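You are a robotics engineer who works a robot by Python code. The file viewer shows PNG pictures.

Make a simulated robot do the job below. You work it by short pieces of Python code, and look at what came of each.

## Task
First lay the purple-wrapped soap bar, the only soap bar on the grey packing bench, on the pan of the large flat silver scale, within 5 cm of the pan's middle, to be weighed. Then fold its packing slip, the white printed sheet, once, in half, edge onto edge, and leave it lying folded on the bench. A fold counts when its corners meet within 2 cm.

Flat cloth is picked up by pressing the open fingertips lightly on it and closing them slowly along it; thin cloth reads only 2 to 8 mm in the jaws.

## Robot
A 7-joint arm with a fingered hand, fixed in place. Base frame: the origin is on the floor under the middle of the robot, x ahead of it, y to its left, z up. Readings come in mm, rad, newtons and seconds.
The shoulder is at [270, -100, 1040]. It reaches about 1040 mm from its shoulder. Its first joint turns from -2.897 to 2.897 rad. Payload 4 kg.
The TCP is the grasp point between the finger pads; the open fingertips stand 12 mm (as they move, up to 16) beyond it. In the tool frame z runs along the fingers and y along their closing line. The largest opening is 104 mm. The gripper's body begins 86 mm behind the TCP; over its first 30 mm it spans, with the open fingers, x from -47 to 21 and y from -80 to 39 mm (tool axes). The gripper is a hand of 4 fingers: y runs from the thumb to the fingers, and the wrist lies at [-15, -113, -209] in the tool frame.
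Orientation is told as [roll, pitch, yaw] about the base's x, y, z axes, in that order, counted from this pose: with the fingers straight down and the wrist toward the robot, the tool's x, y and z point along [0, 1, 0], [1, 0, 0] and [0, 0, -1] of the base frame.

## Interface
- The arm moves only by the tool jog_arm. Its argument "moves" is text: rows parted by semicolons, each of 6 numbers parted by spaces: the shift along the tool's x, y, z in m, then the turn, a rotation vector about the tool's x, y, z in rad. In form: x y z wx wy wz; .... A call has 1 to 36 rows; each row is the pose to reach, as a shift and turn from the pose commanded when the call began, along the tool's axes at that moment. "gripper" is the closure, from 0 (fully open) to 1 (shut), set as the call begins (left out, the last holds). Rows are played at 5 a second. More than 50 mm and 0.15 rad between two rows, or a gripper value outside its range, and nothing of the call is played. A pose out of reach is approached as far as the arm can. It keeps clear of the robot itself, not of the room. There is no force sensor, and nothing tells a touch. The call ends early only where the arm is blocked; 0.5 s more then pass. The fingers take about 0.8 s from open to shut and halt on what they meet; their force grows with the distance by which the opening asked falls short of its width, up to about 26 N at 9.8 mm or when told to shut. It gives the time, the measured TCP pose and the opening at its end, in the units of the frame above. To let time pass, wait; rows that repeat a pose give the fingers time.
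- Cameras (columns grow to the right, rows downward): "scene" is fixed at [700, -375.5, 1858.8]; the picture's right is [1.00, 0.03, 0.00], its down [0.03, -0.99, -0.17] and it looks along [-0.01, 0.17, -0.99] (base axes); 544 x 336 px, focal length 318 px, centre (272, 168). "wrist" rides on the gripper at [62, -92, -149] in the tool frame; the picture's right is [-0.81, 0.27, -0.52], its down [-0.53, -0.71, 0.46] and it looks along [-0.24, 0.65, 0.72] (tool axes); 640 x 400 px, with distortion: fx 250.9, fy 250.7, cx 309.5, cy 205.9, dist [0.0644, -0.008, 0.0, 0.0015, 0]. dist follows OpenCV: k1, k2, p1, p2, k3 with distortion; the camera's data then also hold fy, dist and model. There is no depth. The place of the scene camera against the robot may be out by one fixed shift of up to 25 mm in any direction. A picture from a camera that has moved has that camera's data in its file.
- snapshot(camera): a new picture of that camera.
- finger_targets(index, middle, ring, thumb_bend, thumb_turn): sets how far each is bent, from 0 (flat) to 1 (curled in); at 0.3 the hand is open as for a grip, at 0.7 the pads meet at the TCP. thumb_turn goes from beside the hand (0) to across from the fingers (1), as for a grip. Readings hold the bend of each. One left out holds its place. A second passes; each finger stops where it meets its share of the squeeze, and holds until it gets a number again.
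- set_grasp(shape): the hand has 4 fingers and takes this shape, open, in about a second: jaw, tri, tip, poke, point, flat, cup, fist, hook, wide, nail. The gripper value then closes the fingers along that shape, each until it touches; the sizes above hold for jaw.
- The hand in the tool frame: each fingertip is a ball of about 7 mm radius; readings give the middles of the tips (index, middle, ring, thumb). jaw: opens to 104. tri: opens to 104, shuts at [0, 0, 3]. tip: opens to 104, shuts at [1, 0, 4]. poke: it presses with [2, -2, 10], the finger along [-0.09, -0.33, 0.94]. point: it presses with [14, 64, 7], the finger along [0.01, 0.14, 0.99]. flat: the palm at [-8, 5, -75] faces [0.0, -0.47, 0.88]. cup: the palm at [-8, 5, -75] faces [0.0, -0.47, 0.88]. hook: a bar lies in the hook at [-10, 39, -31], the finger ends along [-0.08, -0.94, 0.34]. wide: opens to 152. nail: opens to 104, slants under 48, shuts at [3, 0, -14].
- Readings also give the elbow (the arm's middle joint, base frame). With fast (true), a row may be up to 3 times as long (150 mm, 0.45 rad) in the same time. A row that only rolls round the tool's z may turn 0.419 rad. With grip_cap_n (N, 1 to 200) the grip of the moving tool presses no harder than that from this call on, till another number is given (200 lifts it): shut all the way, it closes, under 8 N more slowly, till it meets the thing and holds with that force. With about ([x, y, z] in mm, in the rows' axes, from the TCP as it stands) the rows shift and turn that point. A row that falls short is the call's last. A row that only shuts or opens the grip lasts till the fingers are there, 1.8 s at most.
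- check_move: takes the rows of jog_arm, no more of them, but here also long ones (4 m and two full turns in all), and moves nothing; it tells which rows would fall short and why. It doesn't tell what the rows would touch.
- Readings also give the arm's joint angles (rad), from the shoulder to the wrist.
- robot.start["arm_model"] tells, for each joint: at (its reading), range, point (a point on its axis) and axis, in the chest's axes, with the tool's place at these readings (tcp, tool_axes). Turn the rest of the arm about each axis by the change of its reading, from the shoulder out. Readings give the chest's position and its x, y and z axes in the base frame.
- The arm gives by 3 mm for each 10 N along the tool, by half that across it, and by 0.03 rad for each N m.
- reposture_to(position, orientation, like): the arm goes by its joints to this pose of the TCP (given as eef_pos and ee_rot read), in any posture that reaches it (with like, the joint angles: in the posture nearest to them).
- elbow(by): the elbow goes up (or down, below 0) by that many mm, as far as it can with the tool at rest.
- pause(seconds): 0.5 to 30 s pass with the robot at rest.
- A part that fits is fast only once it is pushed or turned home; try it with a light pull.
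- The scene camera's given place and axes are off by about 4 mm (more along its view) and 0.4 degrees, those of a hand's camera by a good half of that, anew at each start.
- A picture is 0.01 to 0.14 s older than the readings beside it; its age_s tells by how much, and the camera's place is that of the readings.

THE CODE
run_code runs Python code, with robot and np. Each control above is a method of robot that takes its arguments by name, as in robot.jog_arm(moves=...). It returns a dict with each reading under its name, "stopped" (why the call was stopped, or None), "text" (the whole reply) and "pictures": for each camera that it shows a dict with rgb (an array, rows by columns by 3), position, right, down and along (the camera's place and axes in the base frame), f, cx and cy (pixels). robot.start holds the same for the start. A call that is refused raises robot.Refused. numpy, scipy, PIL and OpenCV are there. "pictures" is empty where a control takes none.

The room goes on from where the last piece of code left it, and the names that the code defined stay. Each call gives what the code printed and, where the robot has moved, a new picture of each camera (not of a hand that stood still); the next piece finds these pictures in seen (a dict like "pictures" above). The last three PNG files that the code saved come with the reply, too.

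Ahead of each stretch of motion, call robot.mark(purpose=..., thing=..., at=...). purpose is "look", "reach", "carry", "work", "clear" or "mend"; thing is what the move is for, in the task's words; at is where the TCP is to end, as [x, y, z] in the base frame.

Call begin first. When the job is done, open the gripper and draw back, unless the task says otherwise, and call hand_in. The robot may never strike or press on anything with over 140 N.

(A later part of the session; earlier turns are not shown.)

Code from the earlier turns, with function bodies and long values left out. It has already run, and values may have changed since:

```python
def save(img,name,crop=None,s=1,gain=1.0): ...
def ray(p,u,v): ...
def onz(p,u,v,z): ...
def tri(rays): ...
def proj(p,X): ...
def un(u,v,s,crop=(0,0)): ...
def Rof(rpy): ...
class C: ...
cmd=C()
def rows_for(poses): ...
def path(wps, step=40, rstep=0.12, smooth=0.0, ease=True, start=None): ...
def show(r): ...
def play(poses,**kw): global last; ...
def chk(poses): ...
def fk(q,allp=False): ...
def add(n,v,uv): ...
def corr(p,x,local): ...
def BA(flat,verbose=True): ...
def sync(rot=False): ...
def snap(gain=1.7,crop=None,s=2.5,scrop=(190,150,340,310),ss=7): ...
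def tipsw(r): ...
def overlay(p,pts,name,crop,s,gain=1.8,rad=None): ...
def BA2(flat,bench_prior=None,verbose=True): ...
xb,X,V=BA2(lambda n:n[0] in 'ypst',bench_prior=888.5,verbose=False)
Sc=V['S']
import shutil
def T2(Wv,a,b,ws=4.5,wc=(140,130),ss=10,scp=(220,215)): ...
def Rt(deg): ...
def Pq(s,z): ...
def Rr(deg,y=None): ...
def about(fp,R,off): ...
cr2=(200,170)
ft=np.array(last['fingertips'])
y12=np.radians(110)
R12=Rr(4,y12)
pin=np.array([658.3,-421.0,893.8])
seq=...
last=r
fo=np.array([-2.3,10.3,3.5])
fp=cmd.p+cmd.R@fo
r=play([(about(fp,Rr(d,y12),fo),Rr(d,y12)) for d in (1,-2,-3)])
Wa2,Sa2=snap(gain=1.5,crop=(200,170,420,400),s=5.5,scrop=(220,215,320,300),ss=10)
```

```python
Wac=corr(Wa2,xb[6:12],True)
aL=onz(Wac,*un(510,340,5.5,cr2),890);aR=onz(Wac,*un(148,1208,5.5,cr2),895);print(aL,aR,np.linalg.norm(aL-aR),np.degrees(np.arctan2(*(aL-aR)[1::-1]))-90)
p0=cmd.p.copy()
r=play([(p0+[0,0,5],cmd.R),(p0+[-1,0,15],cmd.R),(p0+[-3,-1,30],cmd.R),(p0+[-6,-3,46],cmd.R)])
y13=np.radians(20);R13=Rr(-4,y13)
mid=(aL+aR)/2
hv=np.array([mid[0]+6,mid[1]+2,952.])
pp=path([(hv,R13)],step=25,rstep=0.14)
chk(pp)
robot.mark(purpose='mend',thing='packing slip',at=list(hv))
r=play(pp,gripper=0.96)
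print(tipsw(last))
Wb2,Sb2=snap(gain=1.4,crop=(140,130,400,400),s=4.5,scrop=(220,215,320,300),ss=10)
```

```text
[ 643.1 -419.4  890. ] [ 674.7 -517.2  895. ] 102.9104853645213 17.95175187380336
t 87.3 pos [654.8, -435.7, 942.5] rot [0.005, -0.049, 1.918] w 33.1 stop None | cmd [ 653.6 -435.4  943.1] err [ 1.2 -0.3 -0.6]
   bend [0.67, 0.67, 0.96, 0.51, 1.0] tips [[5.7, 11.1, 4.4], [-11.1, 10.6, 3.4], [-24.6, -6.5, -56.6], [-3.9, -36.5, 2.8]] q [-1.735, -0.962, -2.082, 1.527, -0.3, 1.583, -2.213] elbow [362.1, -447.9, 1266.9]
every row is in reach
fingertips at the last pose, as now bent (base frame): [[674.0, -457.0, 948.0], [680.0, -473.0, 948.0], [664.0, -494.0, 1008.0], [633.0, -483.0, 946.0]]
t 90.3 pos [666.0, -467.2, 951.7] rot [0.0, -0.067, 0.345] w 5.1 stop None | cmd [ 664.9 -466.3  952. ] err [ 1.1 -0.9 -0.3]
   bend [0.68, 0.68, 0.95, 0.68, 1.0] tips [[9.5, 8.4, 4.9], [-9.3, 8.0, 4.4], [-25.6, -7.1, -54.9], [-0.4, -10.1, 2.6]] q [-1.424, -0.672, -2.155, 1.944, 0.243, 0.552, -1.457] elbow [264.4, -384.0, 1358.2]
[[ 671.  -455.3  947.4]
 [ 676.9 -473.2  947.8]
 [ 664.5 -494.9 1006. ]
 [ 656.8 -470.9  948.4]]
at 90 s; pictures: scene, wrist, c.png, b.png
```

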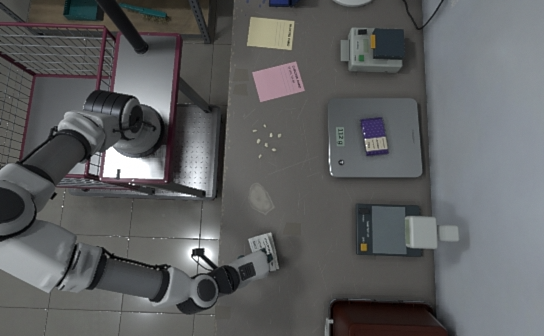

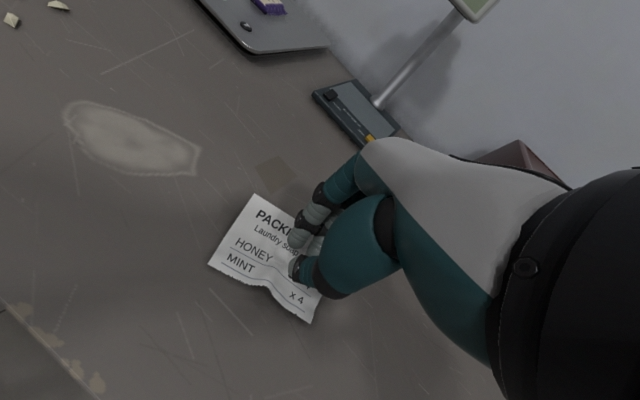

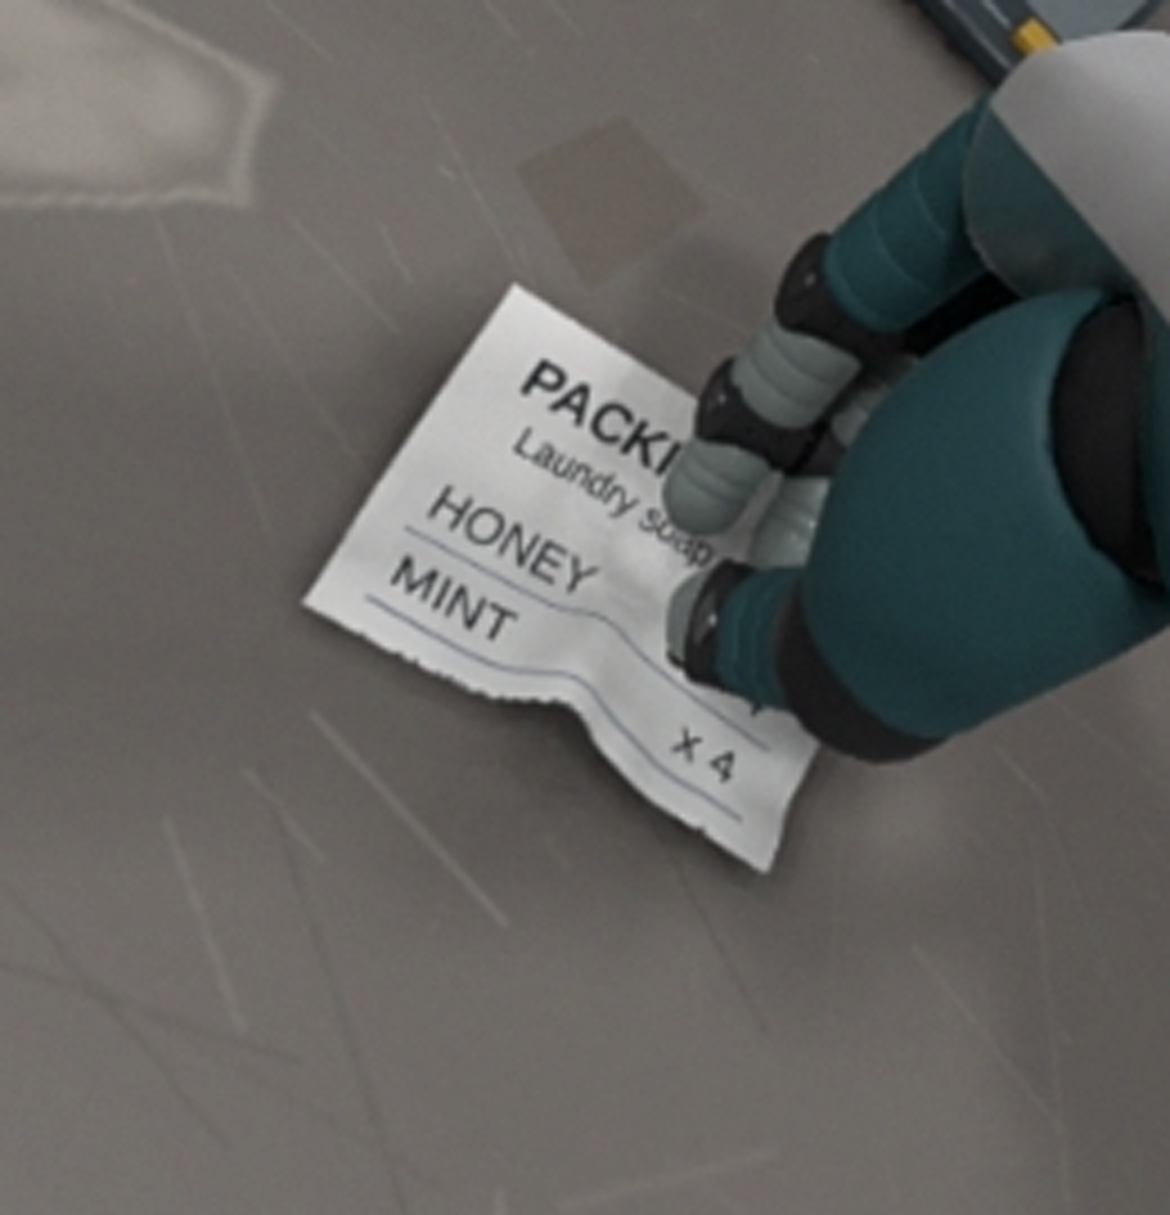

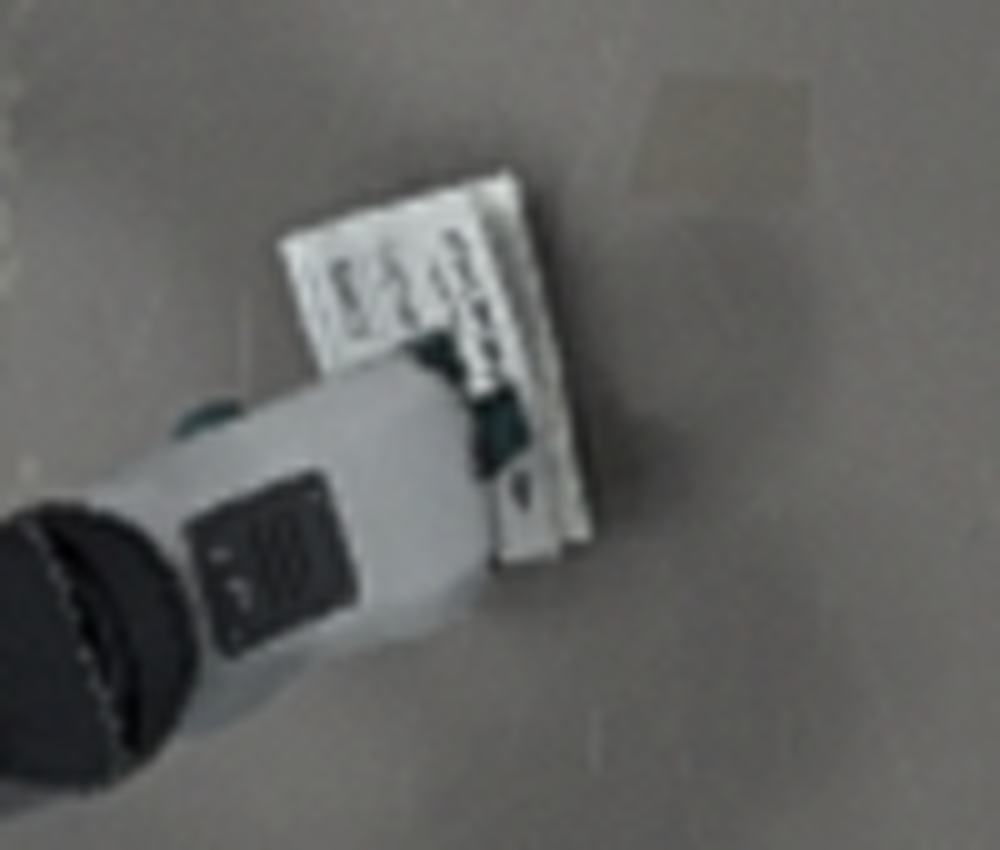

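```python
for n,a,b in [('B',(514,283),(466,184)),('apexL',(303,602),(279,241))]: print(n,T2(Wb2,a,b))
Wbc=corr(Wb2,xb[6:12],True)
for n,a in [('apexR',(766,873)),('crest',(565,703)),('footL',(485,697)),('footR',(625,780))]: print(n,[onz(Wbc,*un(*a,4.5,(140,130)),z) for z in (890,895,900,905)])
for n,a in [('A',(512,172)),('C',(558,556)),('D',(592,540))]: print(n,[onz(Sc,*un(*a,10,(220,215)),z) for z in(890,910,930)])
```

```text
B (array([ 689.1, -403.1,  926.4]), np.float64(1.0), array([52.5, 41.6, 28.1]))
apexL (array([ 633.7, -422.6,  894.1]), np.float64(1.1), array([ 52.9, -19.1,  56.5]))
apexR [array([ 664.7, -518.4,  890. ]), array([ 661.9, -516.5,  895. ]), array([ 659.1, -514.7,  900. ]), array([ 656.2, -512.8,  905. ])]
crest [array([ 657.8, -467.3,  890. ]), array([ 655.2, -466.7,  895. ]), array([ 652.5, -466.1,  900. ]), array([ 649.8, -465.5,  905. ])]
footL [array([ 647.2, -455.6,  890. ]), array([ 644.8, -455.3,  895. ]), array([ 642.4, -455. ,  900. ]), array([ 640. , -454.7,  905. ])]
footR [array([ 656.2, -485.5,  890. ]), array([ 653.6, -484.5,  895. ]), array([ 651. , -483.4,  900. ]), array([ 648.4, -482.4,  905. ])]
A [array([ 702.5, -401.3,  890. ]), array([ 702.5, -400.7,  910. ]), array([ 702.5, -400.1,  930. ])]
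C [array([ 719.9, -511.3,  890. ]), array([ 719.5, -508.4,  910. ]), array([ 719.2, -505.6,  930. ])]
D [array([ 729.7, -506.4,  890. ]), array([ 729.2, -503.6,  910. ]), array([ 728.6, -500.9,  930. ])]
at 90 s; pictures: none, as the robot has not moved
```

```python
y13=np.radians(17);R13=Rr(-7,y13)
to=np.array([-0.4,-10.1,2.6]);pin=np.array([655.5,-465.5,894.7])
seq=[(about(pin+[0,-2,44],Rr(-5,np.radians(19)),to),Rr(-5,np.radians(19)))]+[(about(pin+[0,0,z],R13,to),R13) for z in (32,21,13,7,3,0)]
robot.mark(purpose='work',thing='packing slip',at=list(seq[-1][0]))
r=play(seq)
Wc2,Sc2=snap(gain=1.4,crop=(140,130,400,400),s=4.5,scrop=(220,215,320,300),ss=10);shutil.copy('c.png','a.png')
r=robot.finger_targets(index=0.385,middle=0.385);last=r;show(r)
print(tipsw(last))
Wd2,Sd2=snap(gain=1.4,crop=(140,130,400,400),s=4.5,scrop=(220,215,320,300),ss=10)
```

```text
t 92.0 pos [664.1, -463.6, 900.8] rot [-0.004, -0.111, 0.298] w 5.3 stop None | cmd [ 664.7 -462.3  898.5] err [-0.6 -1.3  2.3]
   bend [0.68, 0.68, 0.95, 0.68, 1.0] tips [[9.5, 8.4, 4.9], [-9.3, 8.0, 4.4], [-25.6, -7.1, -54.9], [0.5, -8.5, 2.3]] q [-1.407, -0.782, -2.154, 2.012, 0.248, 0.389, -1.513] elbow [252.2, -415.5, 1324.3]
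t 93.2 pos [664.8, -463.0, 902.3] rot [-0.007, -0.116, 0.299] w 35.8 stop None | cmd [ 664.7 -462.3  898.5] err [ 0.1 -0.7  3.8]
   bend [0.43, 0.49, 0.95, 0.69, 1.0] tips [[5.4, 41.7, 4.7], [-9.9, 33.6, 5.2], [-25.6, -7.1, -54.9], [-0.6, -8.9, 2.8]] q [-1.403, -0.784, -2.15, 2.014, 0.248, 0.386, -1.517] elbow [252.3, -414.5, 1326.6]
[[ 703.3 -445.5  902.4]
 [ 700.2 -462.5  901.1]
 [ 659.4 -491.1  956.2]
 [ 656.8 -466.1  898.5]]
at 93 s; pictures: scene, wrist, a.png, c.png, b.png
```

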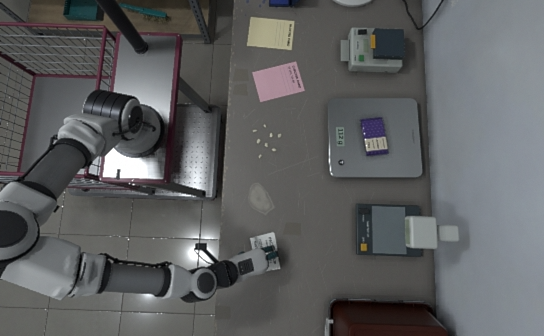

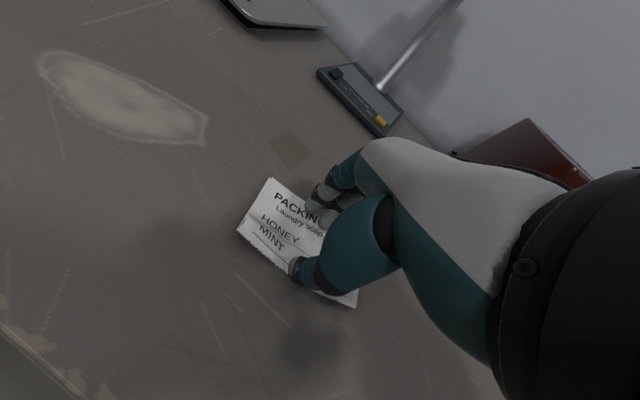

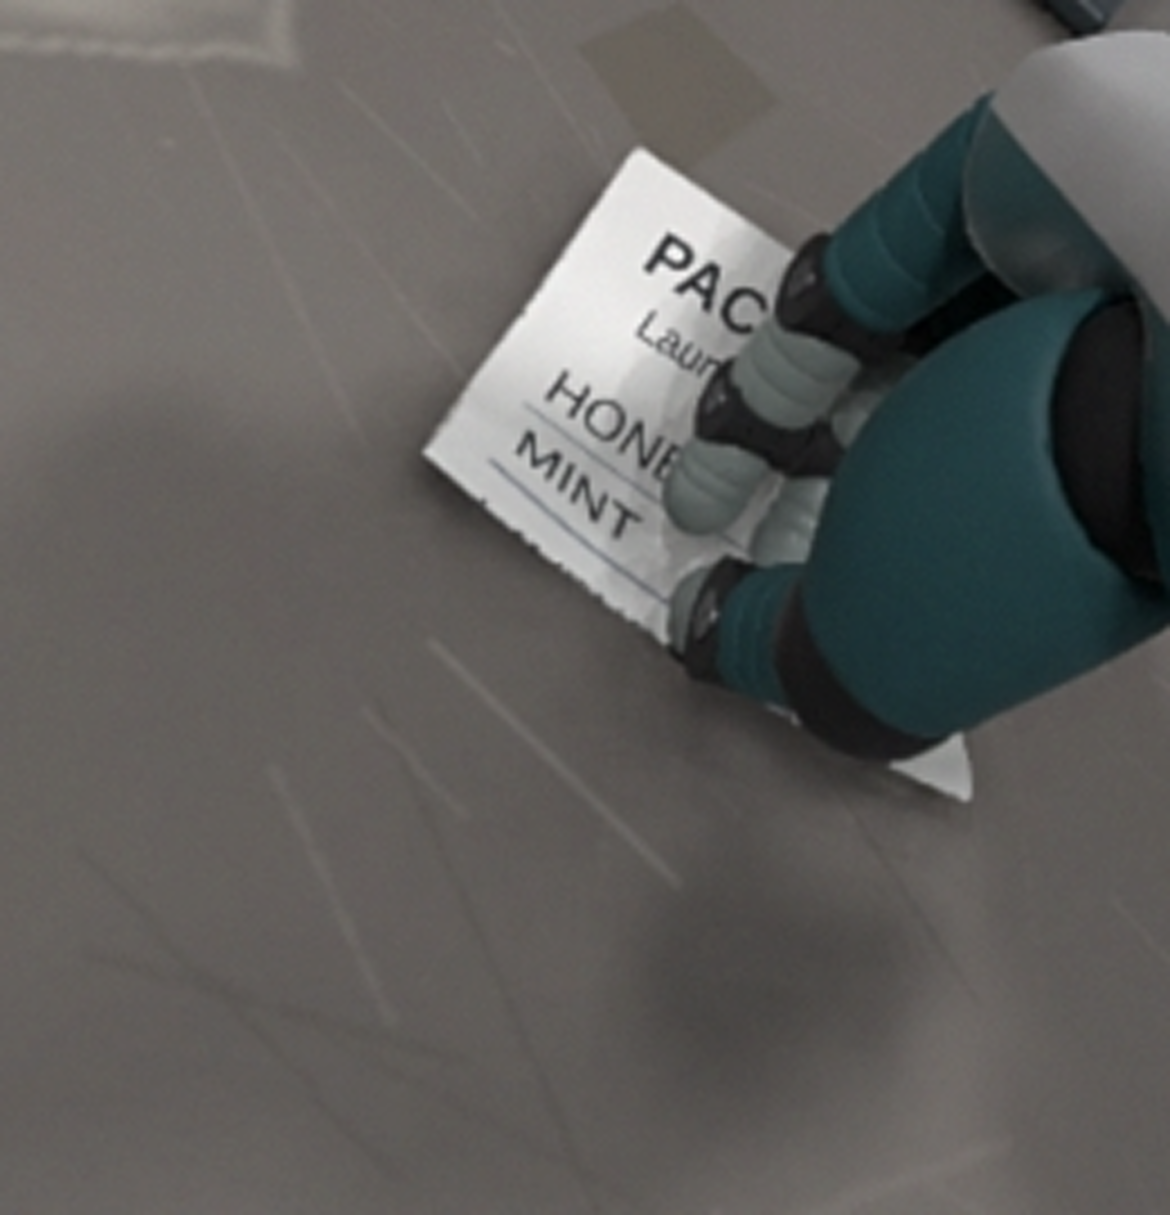

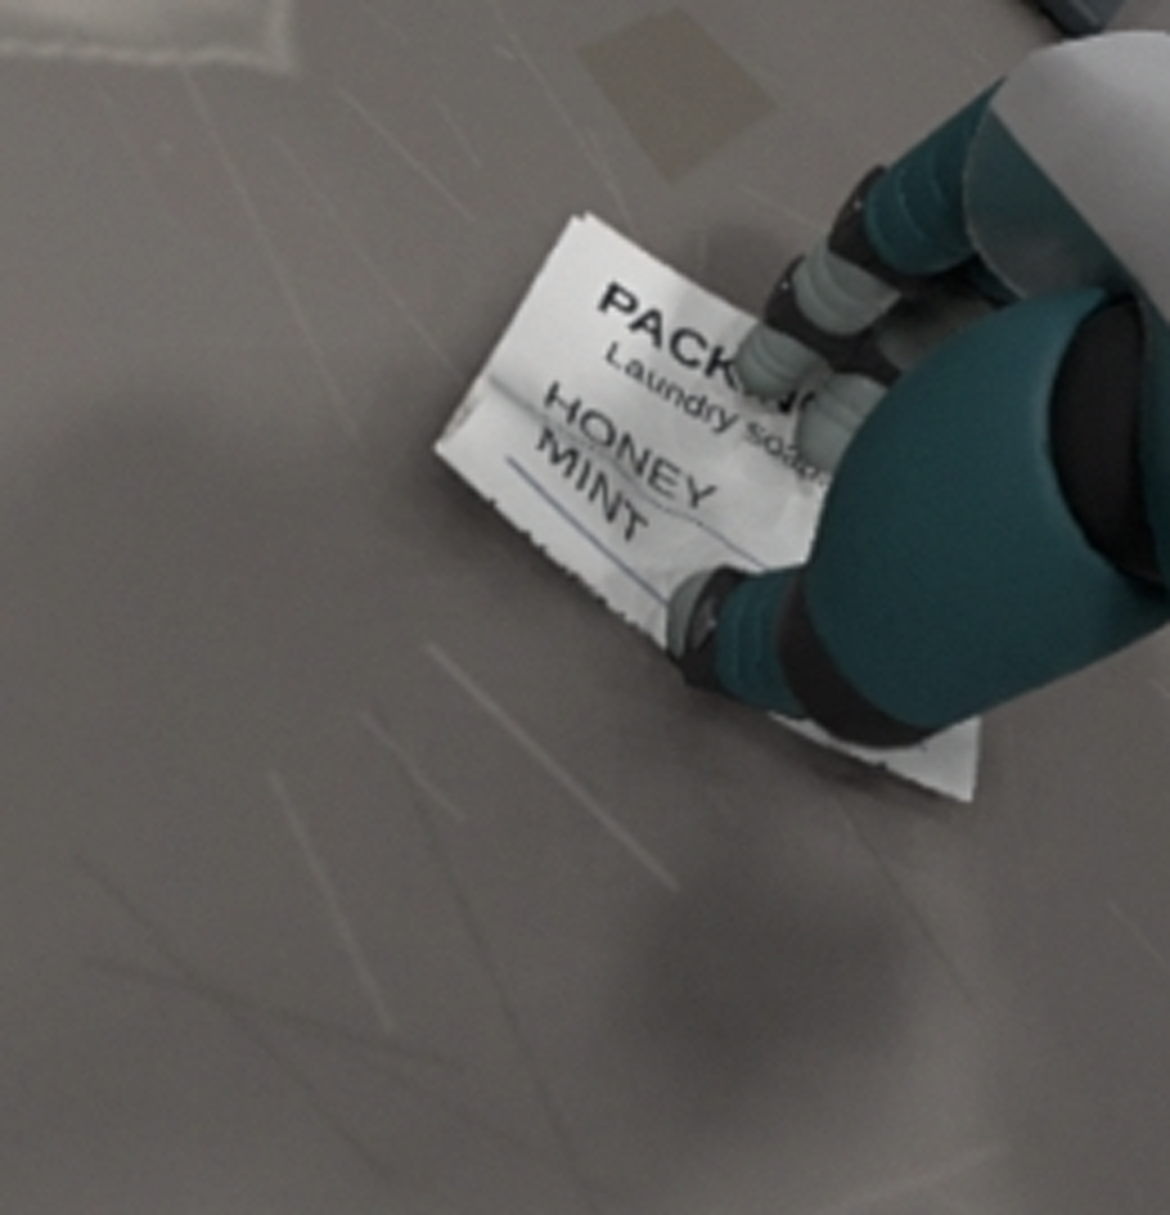

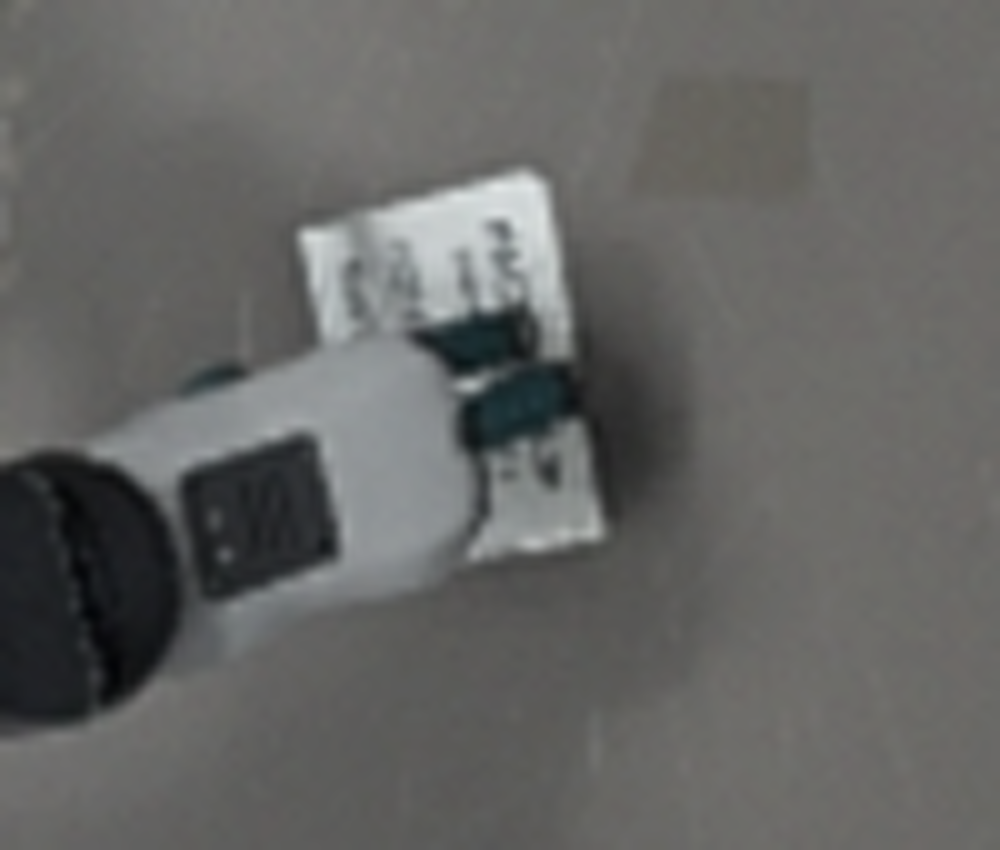

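```python
save(Wd2['rgb'],'a.png',crop=(225,165,325,290),s=11,gain=1.3)
to=np.array([-0.5,-8.9,2.8]);tp=cmd.p+cmd.R@to
r=play([(about(tp,Rr(d,y13),to),Rr(d,y13)) for d in (-4,-1.5,0)])
print(tipsw(last))
We2,Se2=snap(gain=1.4,crop=(140,130,400,400),s=4.5,scrop=(220,215,320,300),ss=10)
```

```text
t 94.6 pos [666.2, -463.2, 900.8] rot [-0.003, 0.001, 0.299] w 43.2 stop None | cmd [ 665.1 -462.2  897.4] err [ 1.1 -1.   3.4]
   bend [0.38, 0.38, 0.95, 0.69, 1.0] tips [[5.7, 48.2, 4.9], [-11.1, 49.1, 3.8], [-25.6, -7.1, -54.9], [-0.6, -8.9, 2.8]] q [-1.529, -0.698, -2.267, 1.984, 0.211, 0.429, -1.419] elbow [289.1, -391.4, 1349.9]
[[ 710.6 -443.6  895.8]
 [ 716.4 -459.4  897. ]
 [ 667.  -489.6  955.8]
 [ 657.9 -466.4  898. ]]
at 95 s; pictures: scene, wrist, a.png, c.png, b.png
```

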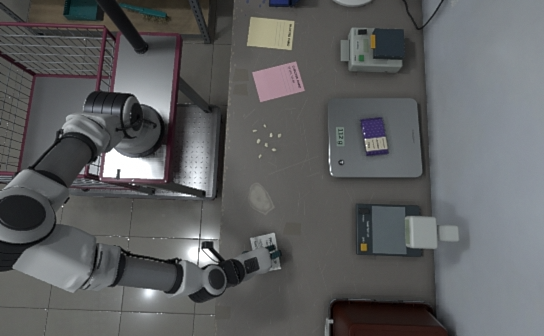

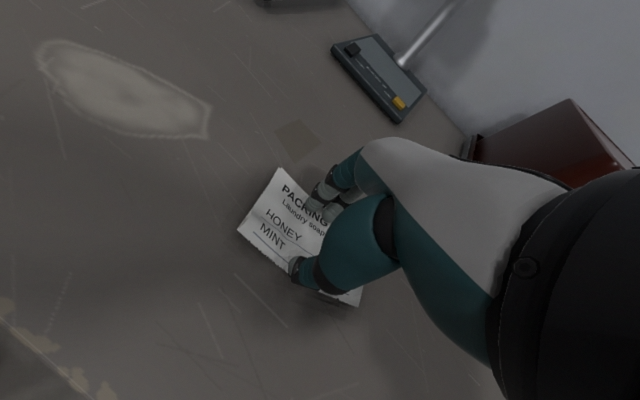

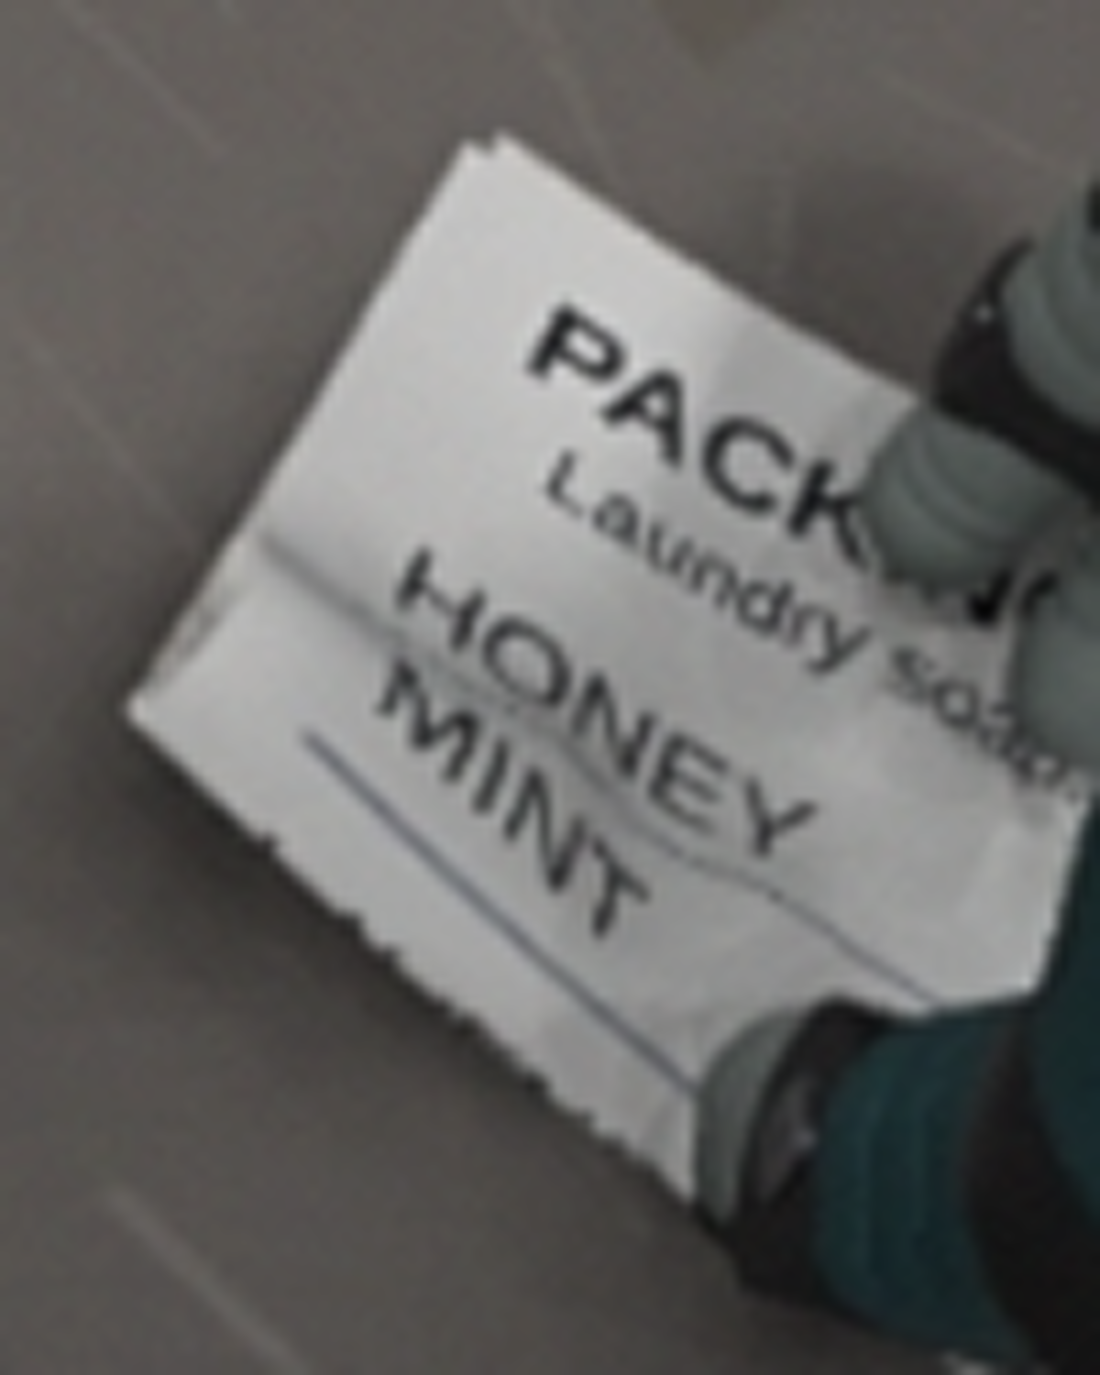

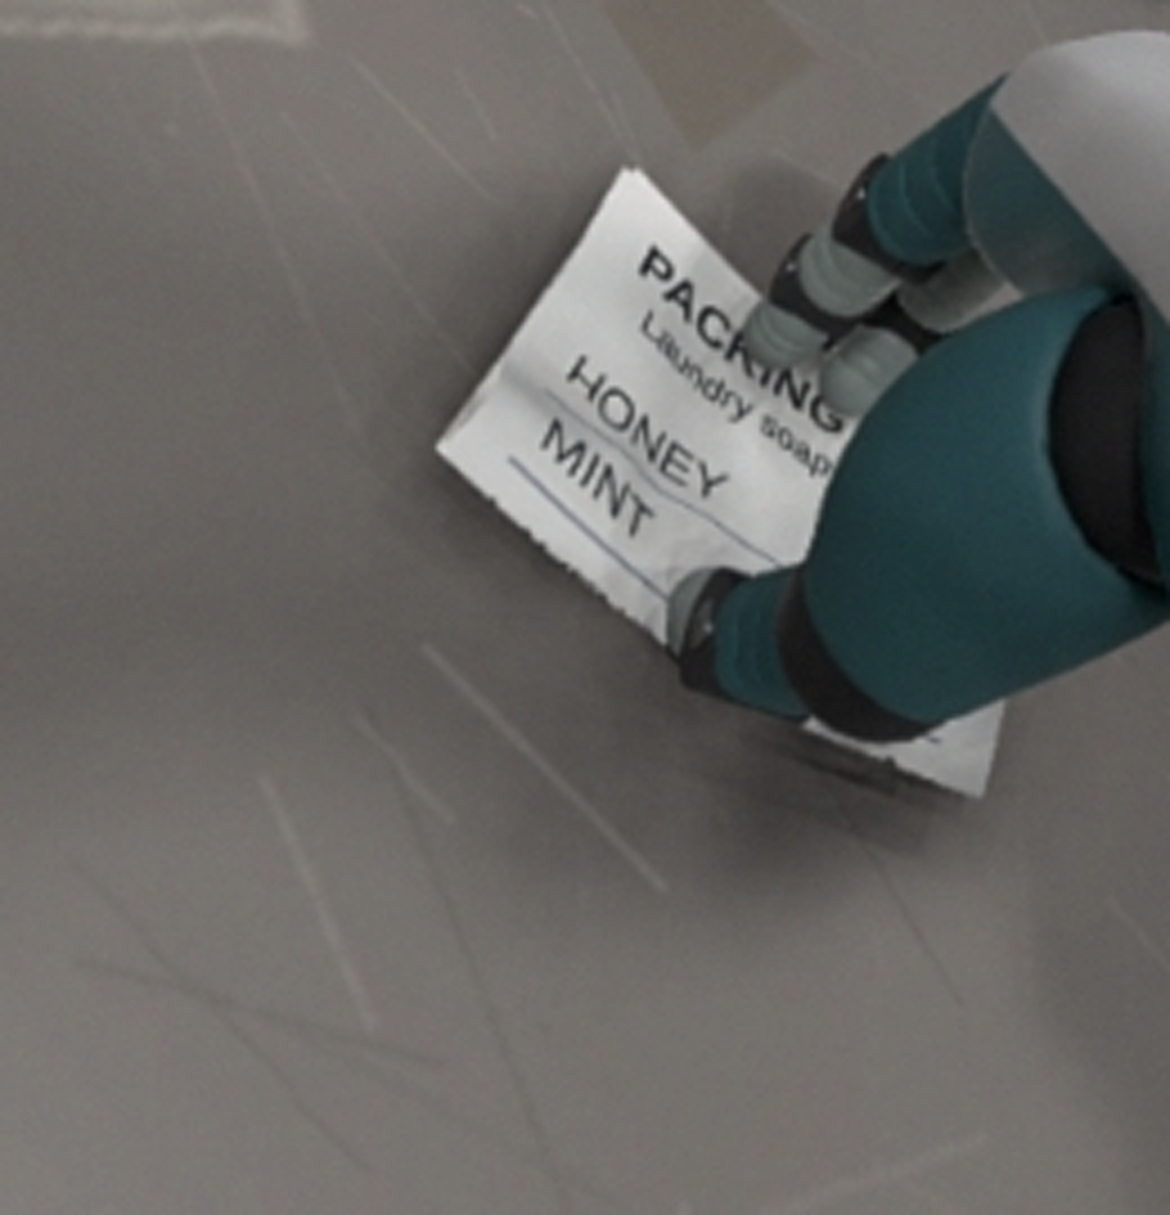

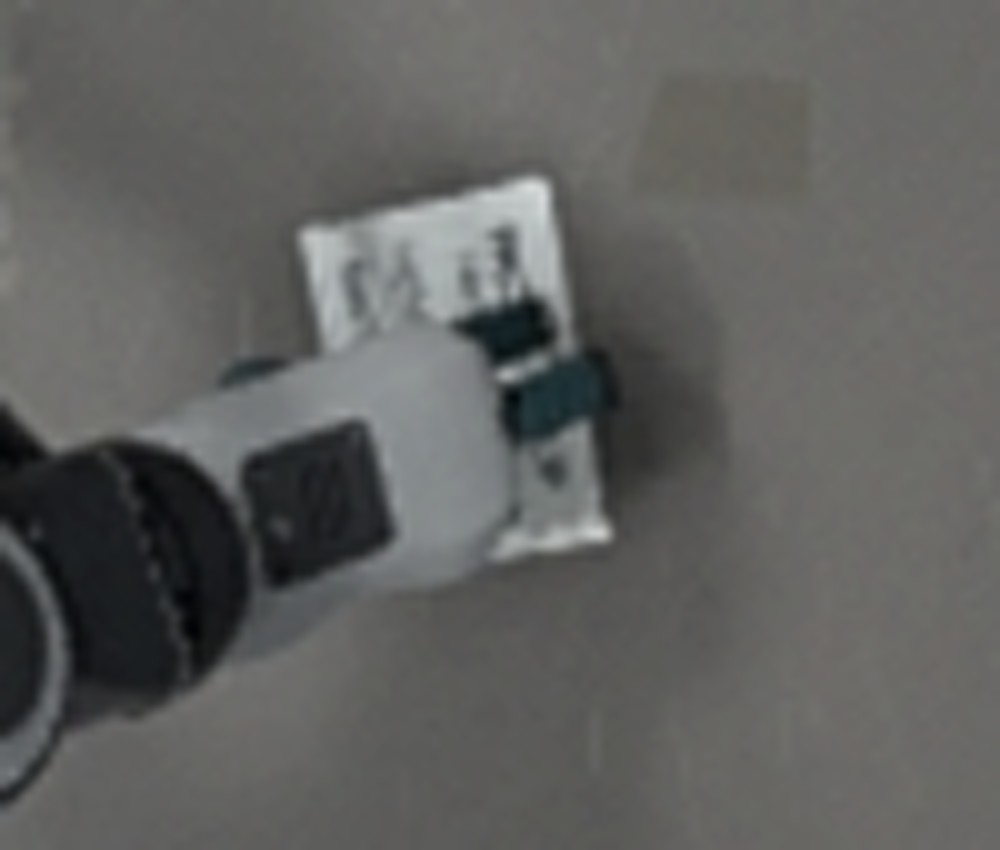

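```python
for n,a,b in [('B',(637,168),(545,178)),('apexL',(435,446),(299,231))]: print(n,T2(We2,a,b))
r=robot.finger_targets(index=0.44,middle=0.44);last=r;show(r)
print(tipsw(last))
Wf2,Sf2=snap(gain=1.4,crop=(140,130,400,400),s=4.5,scrop=(220,215,320,300),ss=10)
```

```text
B (array([ 712.3, -402.3,  896.5]), np.float64(0.2), array([44.6, 62. ,  4.1]))
apexL (array([ 640.1, -419.1,  901.9]), np.float64(1.1), array([ 49.8, -11.9,  -1.2]))
t 95.6 pos [666.6, -463.1, 900.9] rot [-0.005, 0.001, 0.299] w 36.4 stop None | cmd [ 665.1 -462.2  897.4] err [ 1.5 -0.9  3.5]
   bend [0.44, 0.43, 0.95, 0.69, 1.0] tips [[5.8, 41.4, 4.2], [-10.8, 41.8, 3.8], [-25.6, -7.1, -54.9], [-0.6, -8.9, 2.8]] q [-1.529, -0.698, -2.267, 1.984, 0.211, 0.428, -1.419] elbow [289.2, -394.7, 1348.4]
[[ 704.5 -445.4  896.6]
 [ 709.7 -461.1  897.1]
 [ 667.3 -489.4  955.9]
 [ 658.3 -466.3  898.1]]
at 96 s; pictures: scene, wrist, c.png, b.png
```

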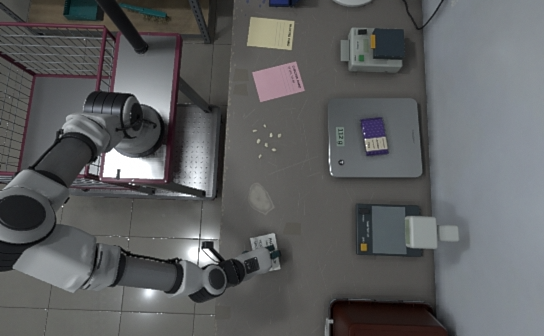

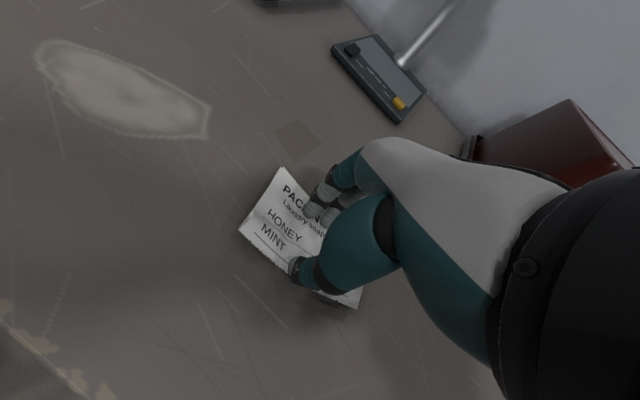

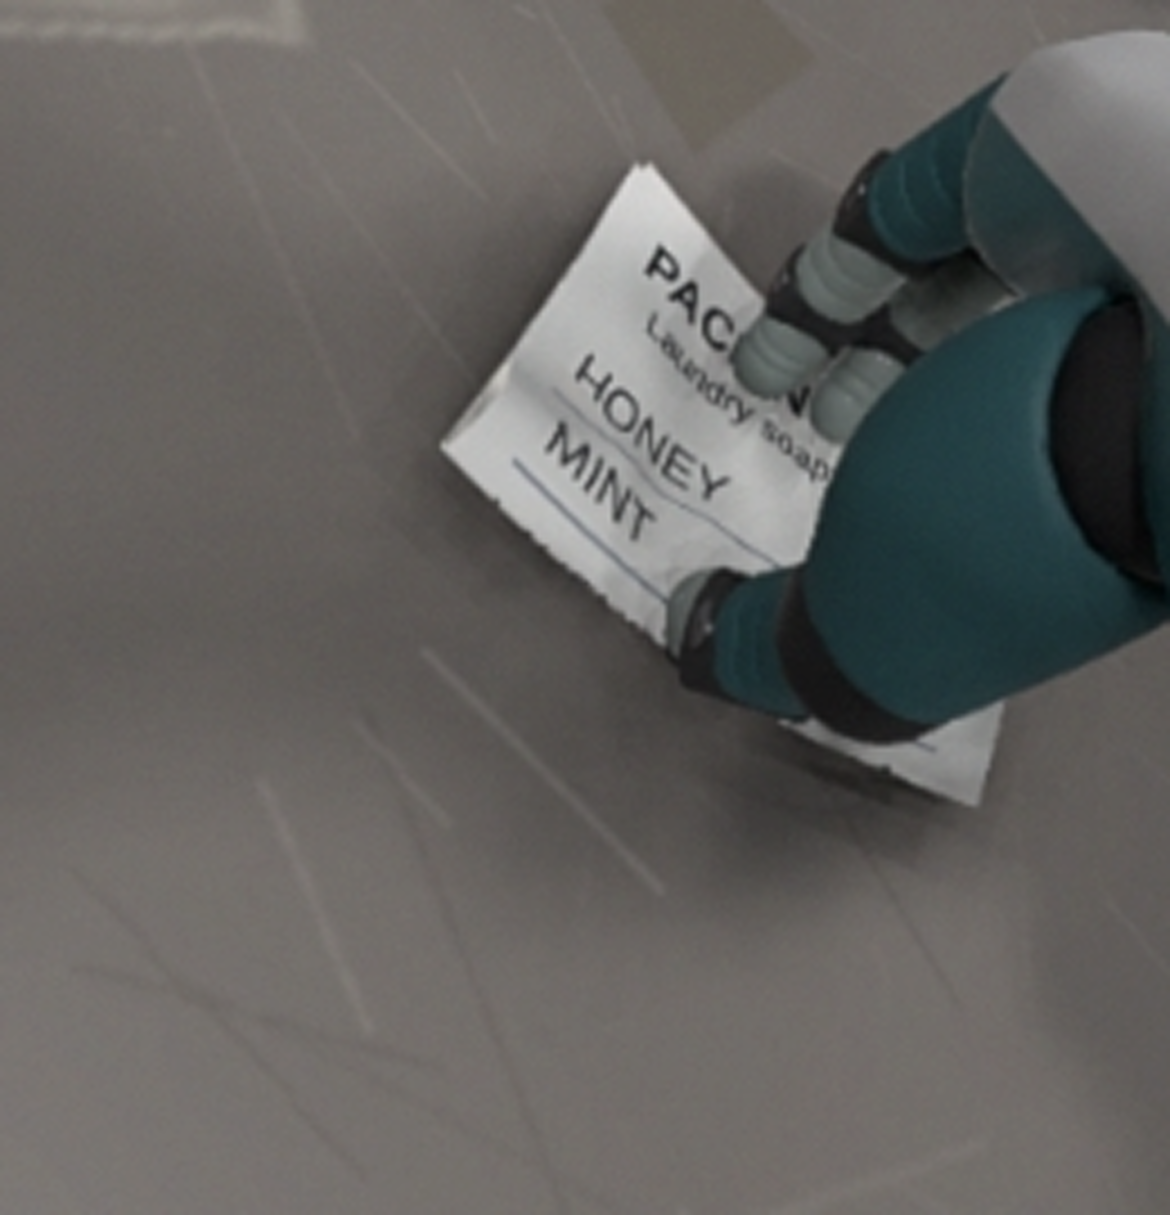

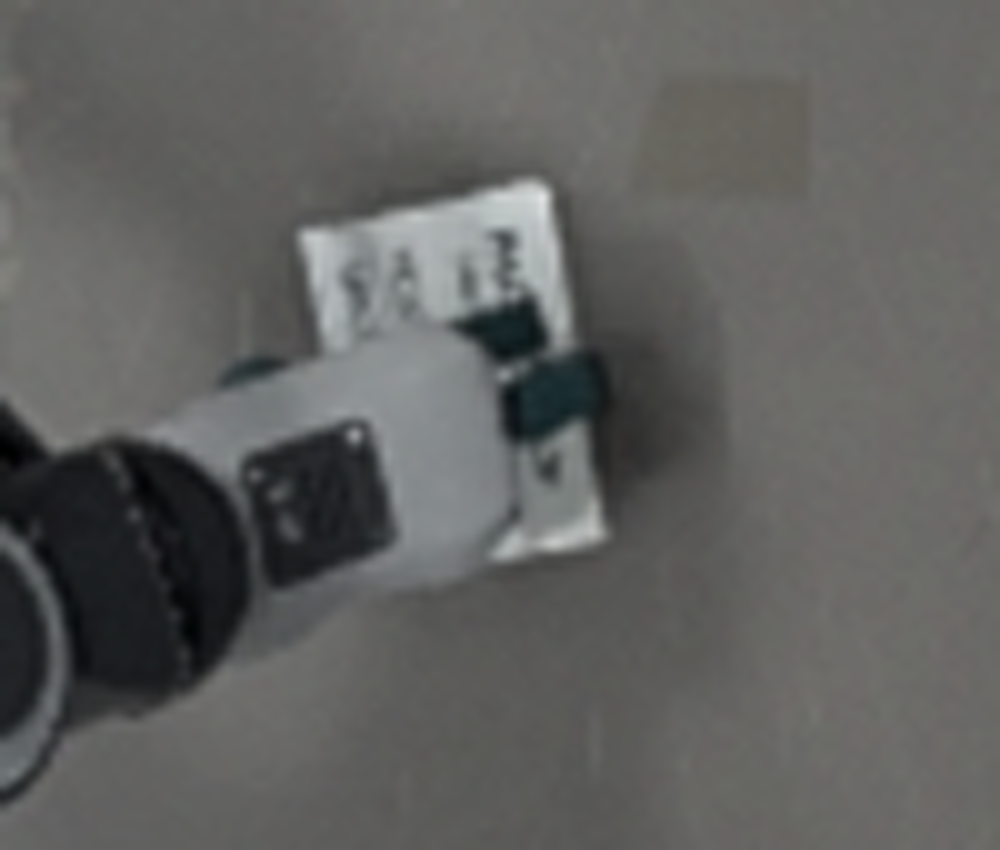

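```python
p0=cmd.p.copy();uy=np.array([-np.sin(y13),np.cos(y13),0]);ux=np.array([np.cos(y13),np.sin(y13),0])
robot.mark(purpose='clear',thing='packing slip',at=list(p0+[0,0,55]+uy*15))
r=play([(p0+[0,0,z]+uy*s,cmd.R) for z,s in ((5,0),(13,0),(26,1),(40,6),(50,12),(55,15))])
Wg2,Sg2=snap(gain=1.4,crop=(170,160,370,370),s=6,scrop=(220,215,320,300),ss=10)
```

```text
t 97.3 pos [662.6, -448.7, 952.1] rot [-0.003, 0.001, 0.299] w 35.9 stop None | cmd [ 660.7 -447.8  952.4] err [ 1.9 -0.9 -0.3]
   bend [0.44, 0.44, 0.95, 0.69, 1.0] tips [[6.4, 41.5, 3.7], [-11.2, 40.2, 4.9], [-25.6, -7.1, -54.9], [-0.1, -10.0, 2.6]] q [-1.484, -0.578, -2.217, 2.0, 0.286, 0.511, -1.415] elbow [280.9, -355.8, 1379.7]
at 97 s; pictures: scene, wrist, c.png, b.png
```

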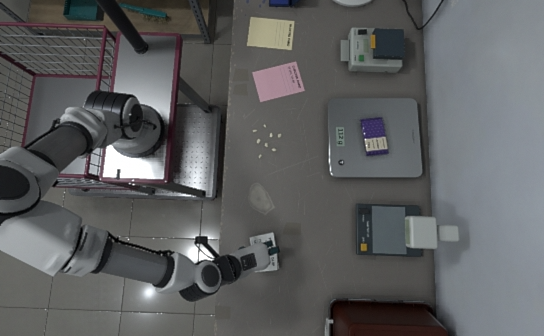

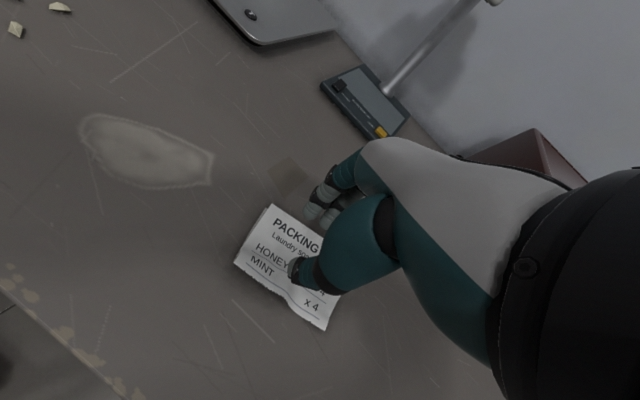

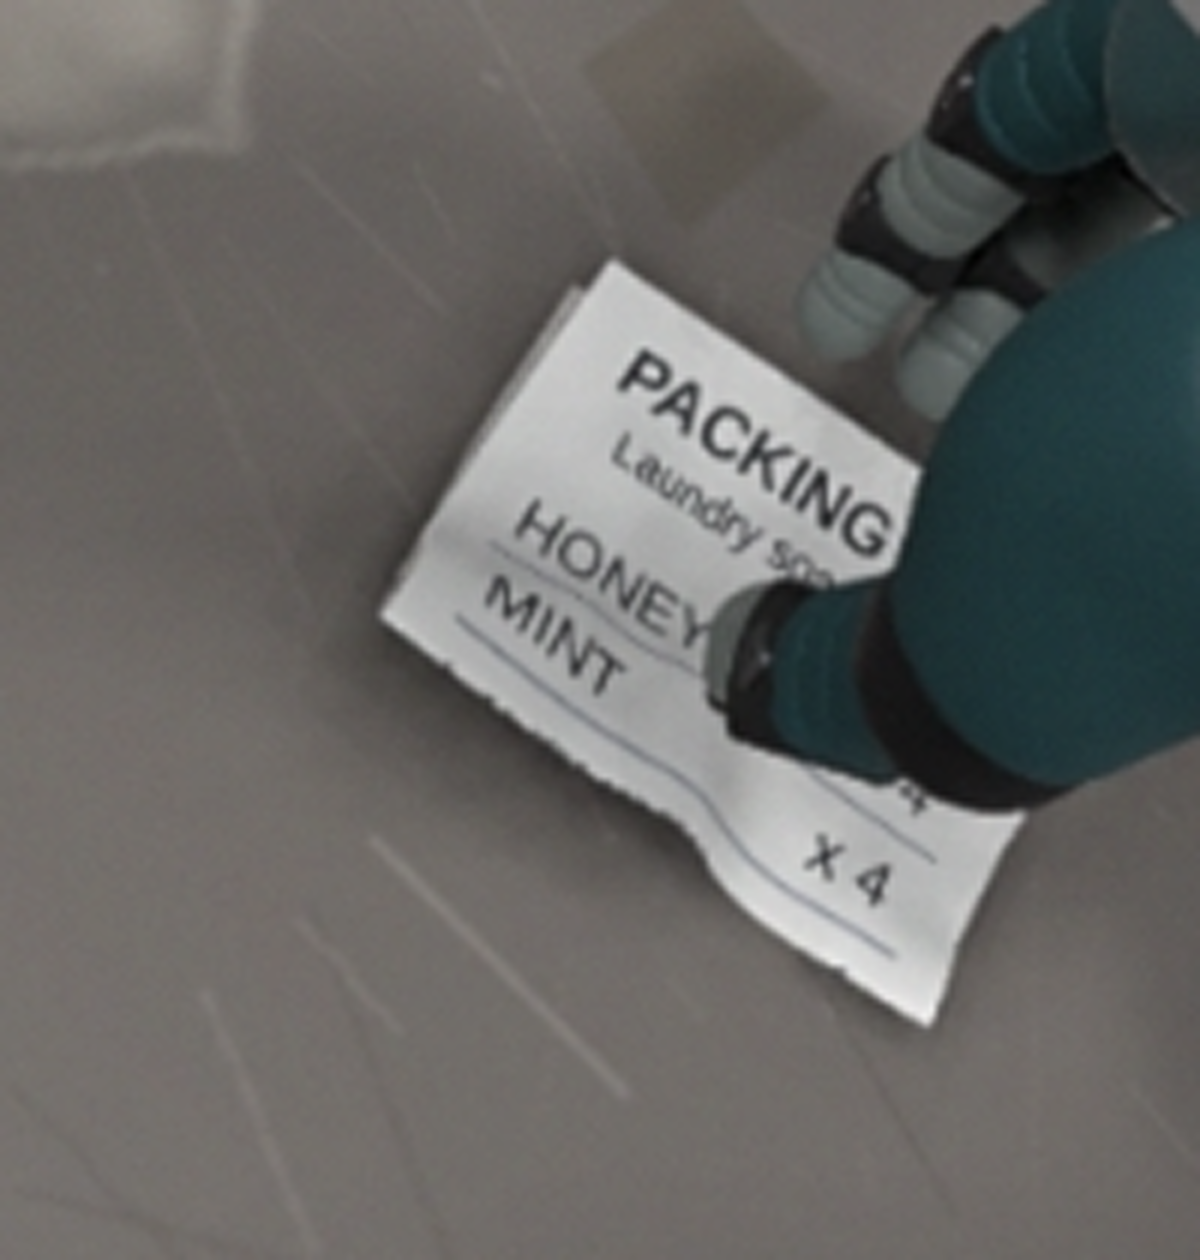

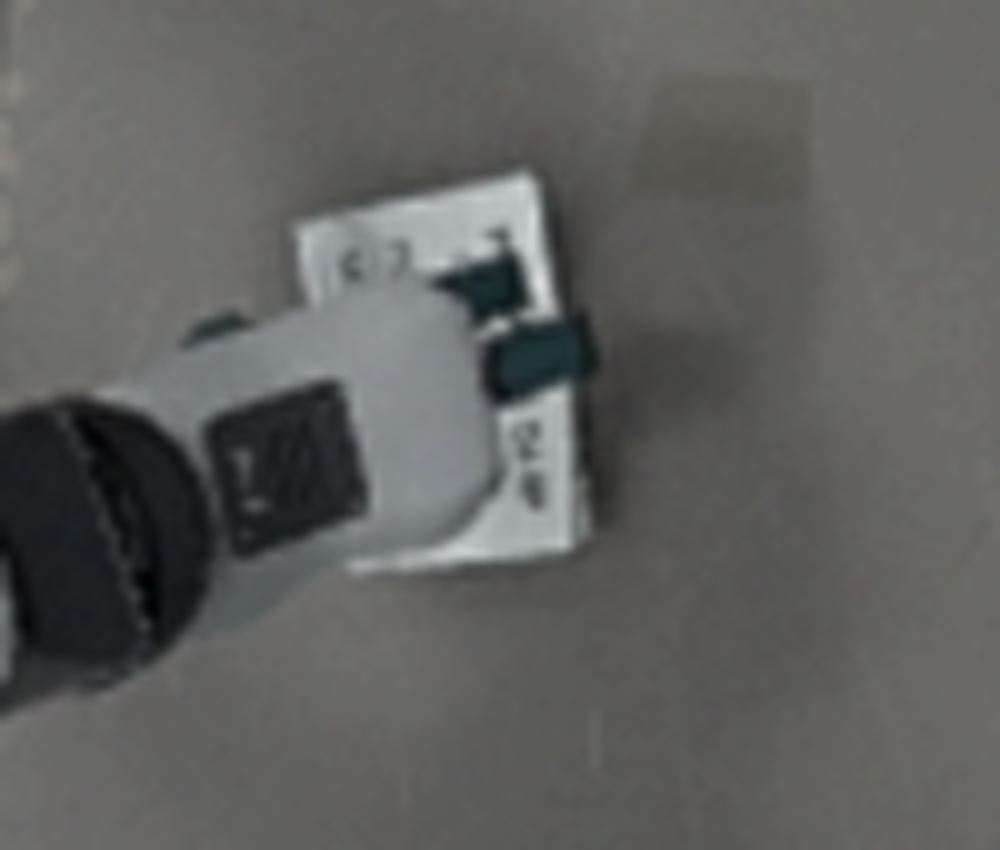

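```python
cr3=(170,160)
for n,a,b in [('B',(612,257),(527,172)),('A',(572,286),(532,169)),('apexL',(377,613),(296,226)),('apexR',(930,1028),(350,573))]: print(n,T2(Wg2,a,b,6,cr3))
for n,a in [('C',(574,551)),('D',(595,535))]: print(n,[onz(Sc,*un(*a,10,(220,215)),z) for z in(890,900,910,920,930)])
save(Sg2['rgb'],'b.png',crop=(243,226,288,278),s=22,gain=1.2)
save(Wg2['rgb'],'c.png',crop=(225,195,300,275),s=15,gain=1.4)
```

```text
B (array([ 706.9, -400.8,  906.7]), np.float64(0.2), array([32.8, 56.5, 45.3]))
A (array([ 708.3, -399.6,  891.7]), np.float64(0.6), array([33.6, 58.2, 60.3]))
apexL (array([ 639.6, -417.3,  906.1]), np.float64(1.2), array([ 36.9, -12.7,  45.9]))
apexR (array([ 659.6, -517. ,  893.4]), np.float64(0.7), array([-64.3, -22.9,  58.9]))
C [array([ 724.5, -509.7,  890. ]), array([ 724.3, -508.3,  900. ]), array([ 724.1, -506.9,  910. ]), array([ 723.9, -505.5,  920. ]), array([ 723.7, -504. ,  930. ])]
D [array([ 730.5, -505. ,  890. ]), array([ 730.3, -503.6,  900. ]), array([ 730. , -502.2,  910. ]), array([ 729.7, -500.9,  920. ]), array([ 729.4, -499.5,  930. ])]
at 97 s; pictures: b.png, c.png
```

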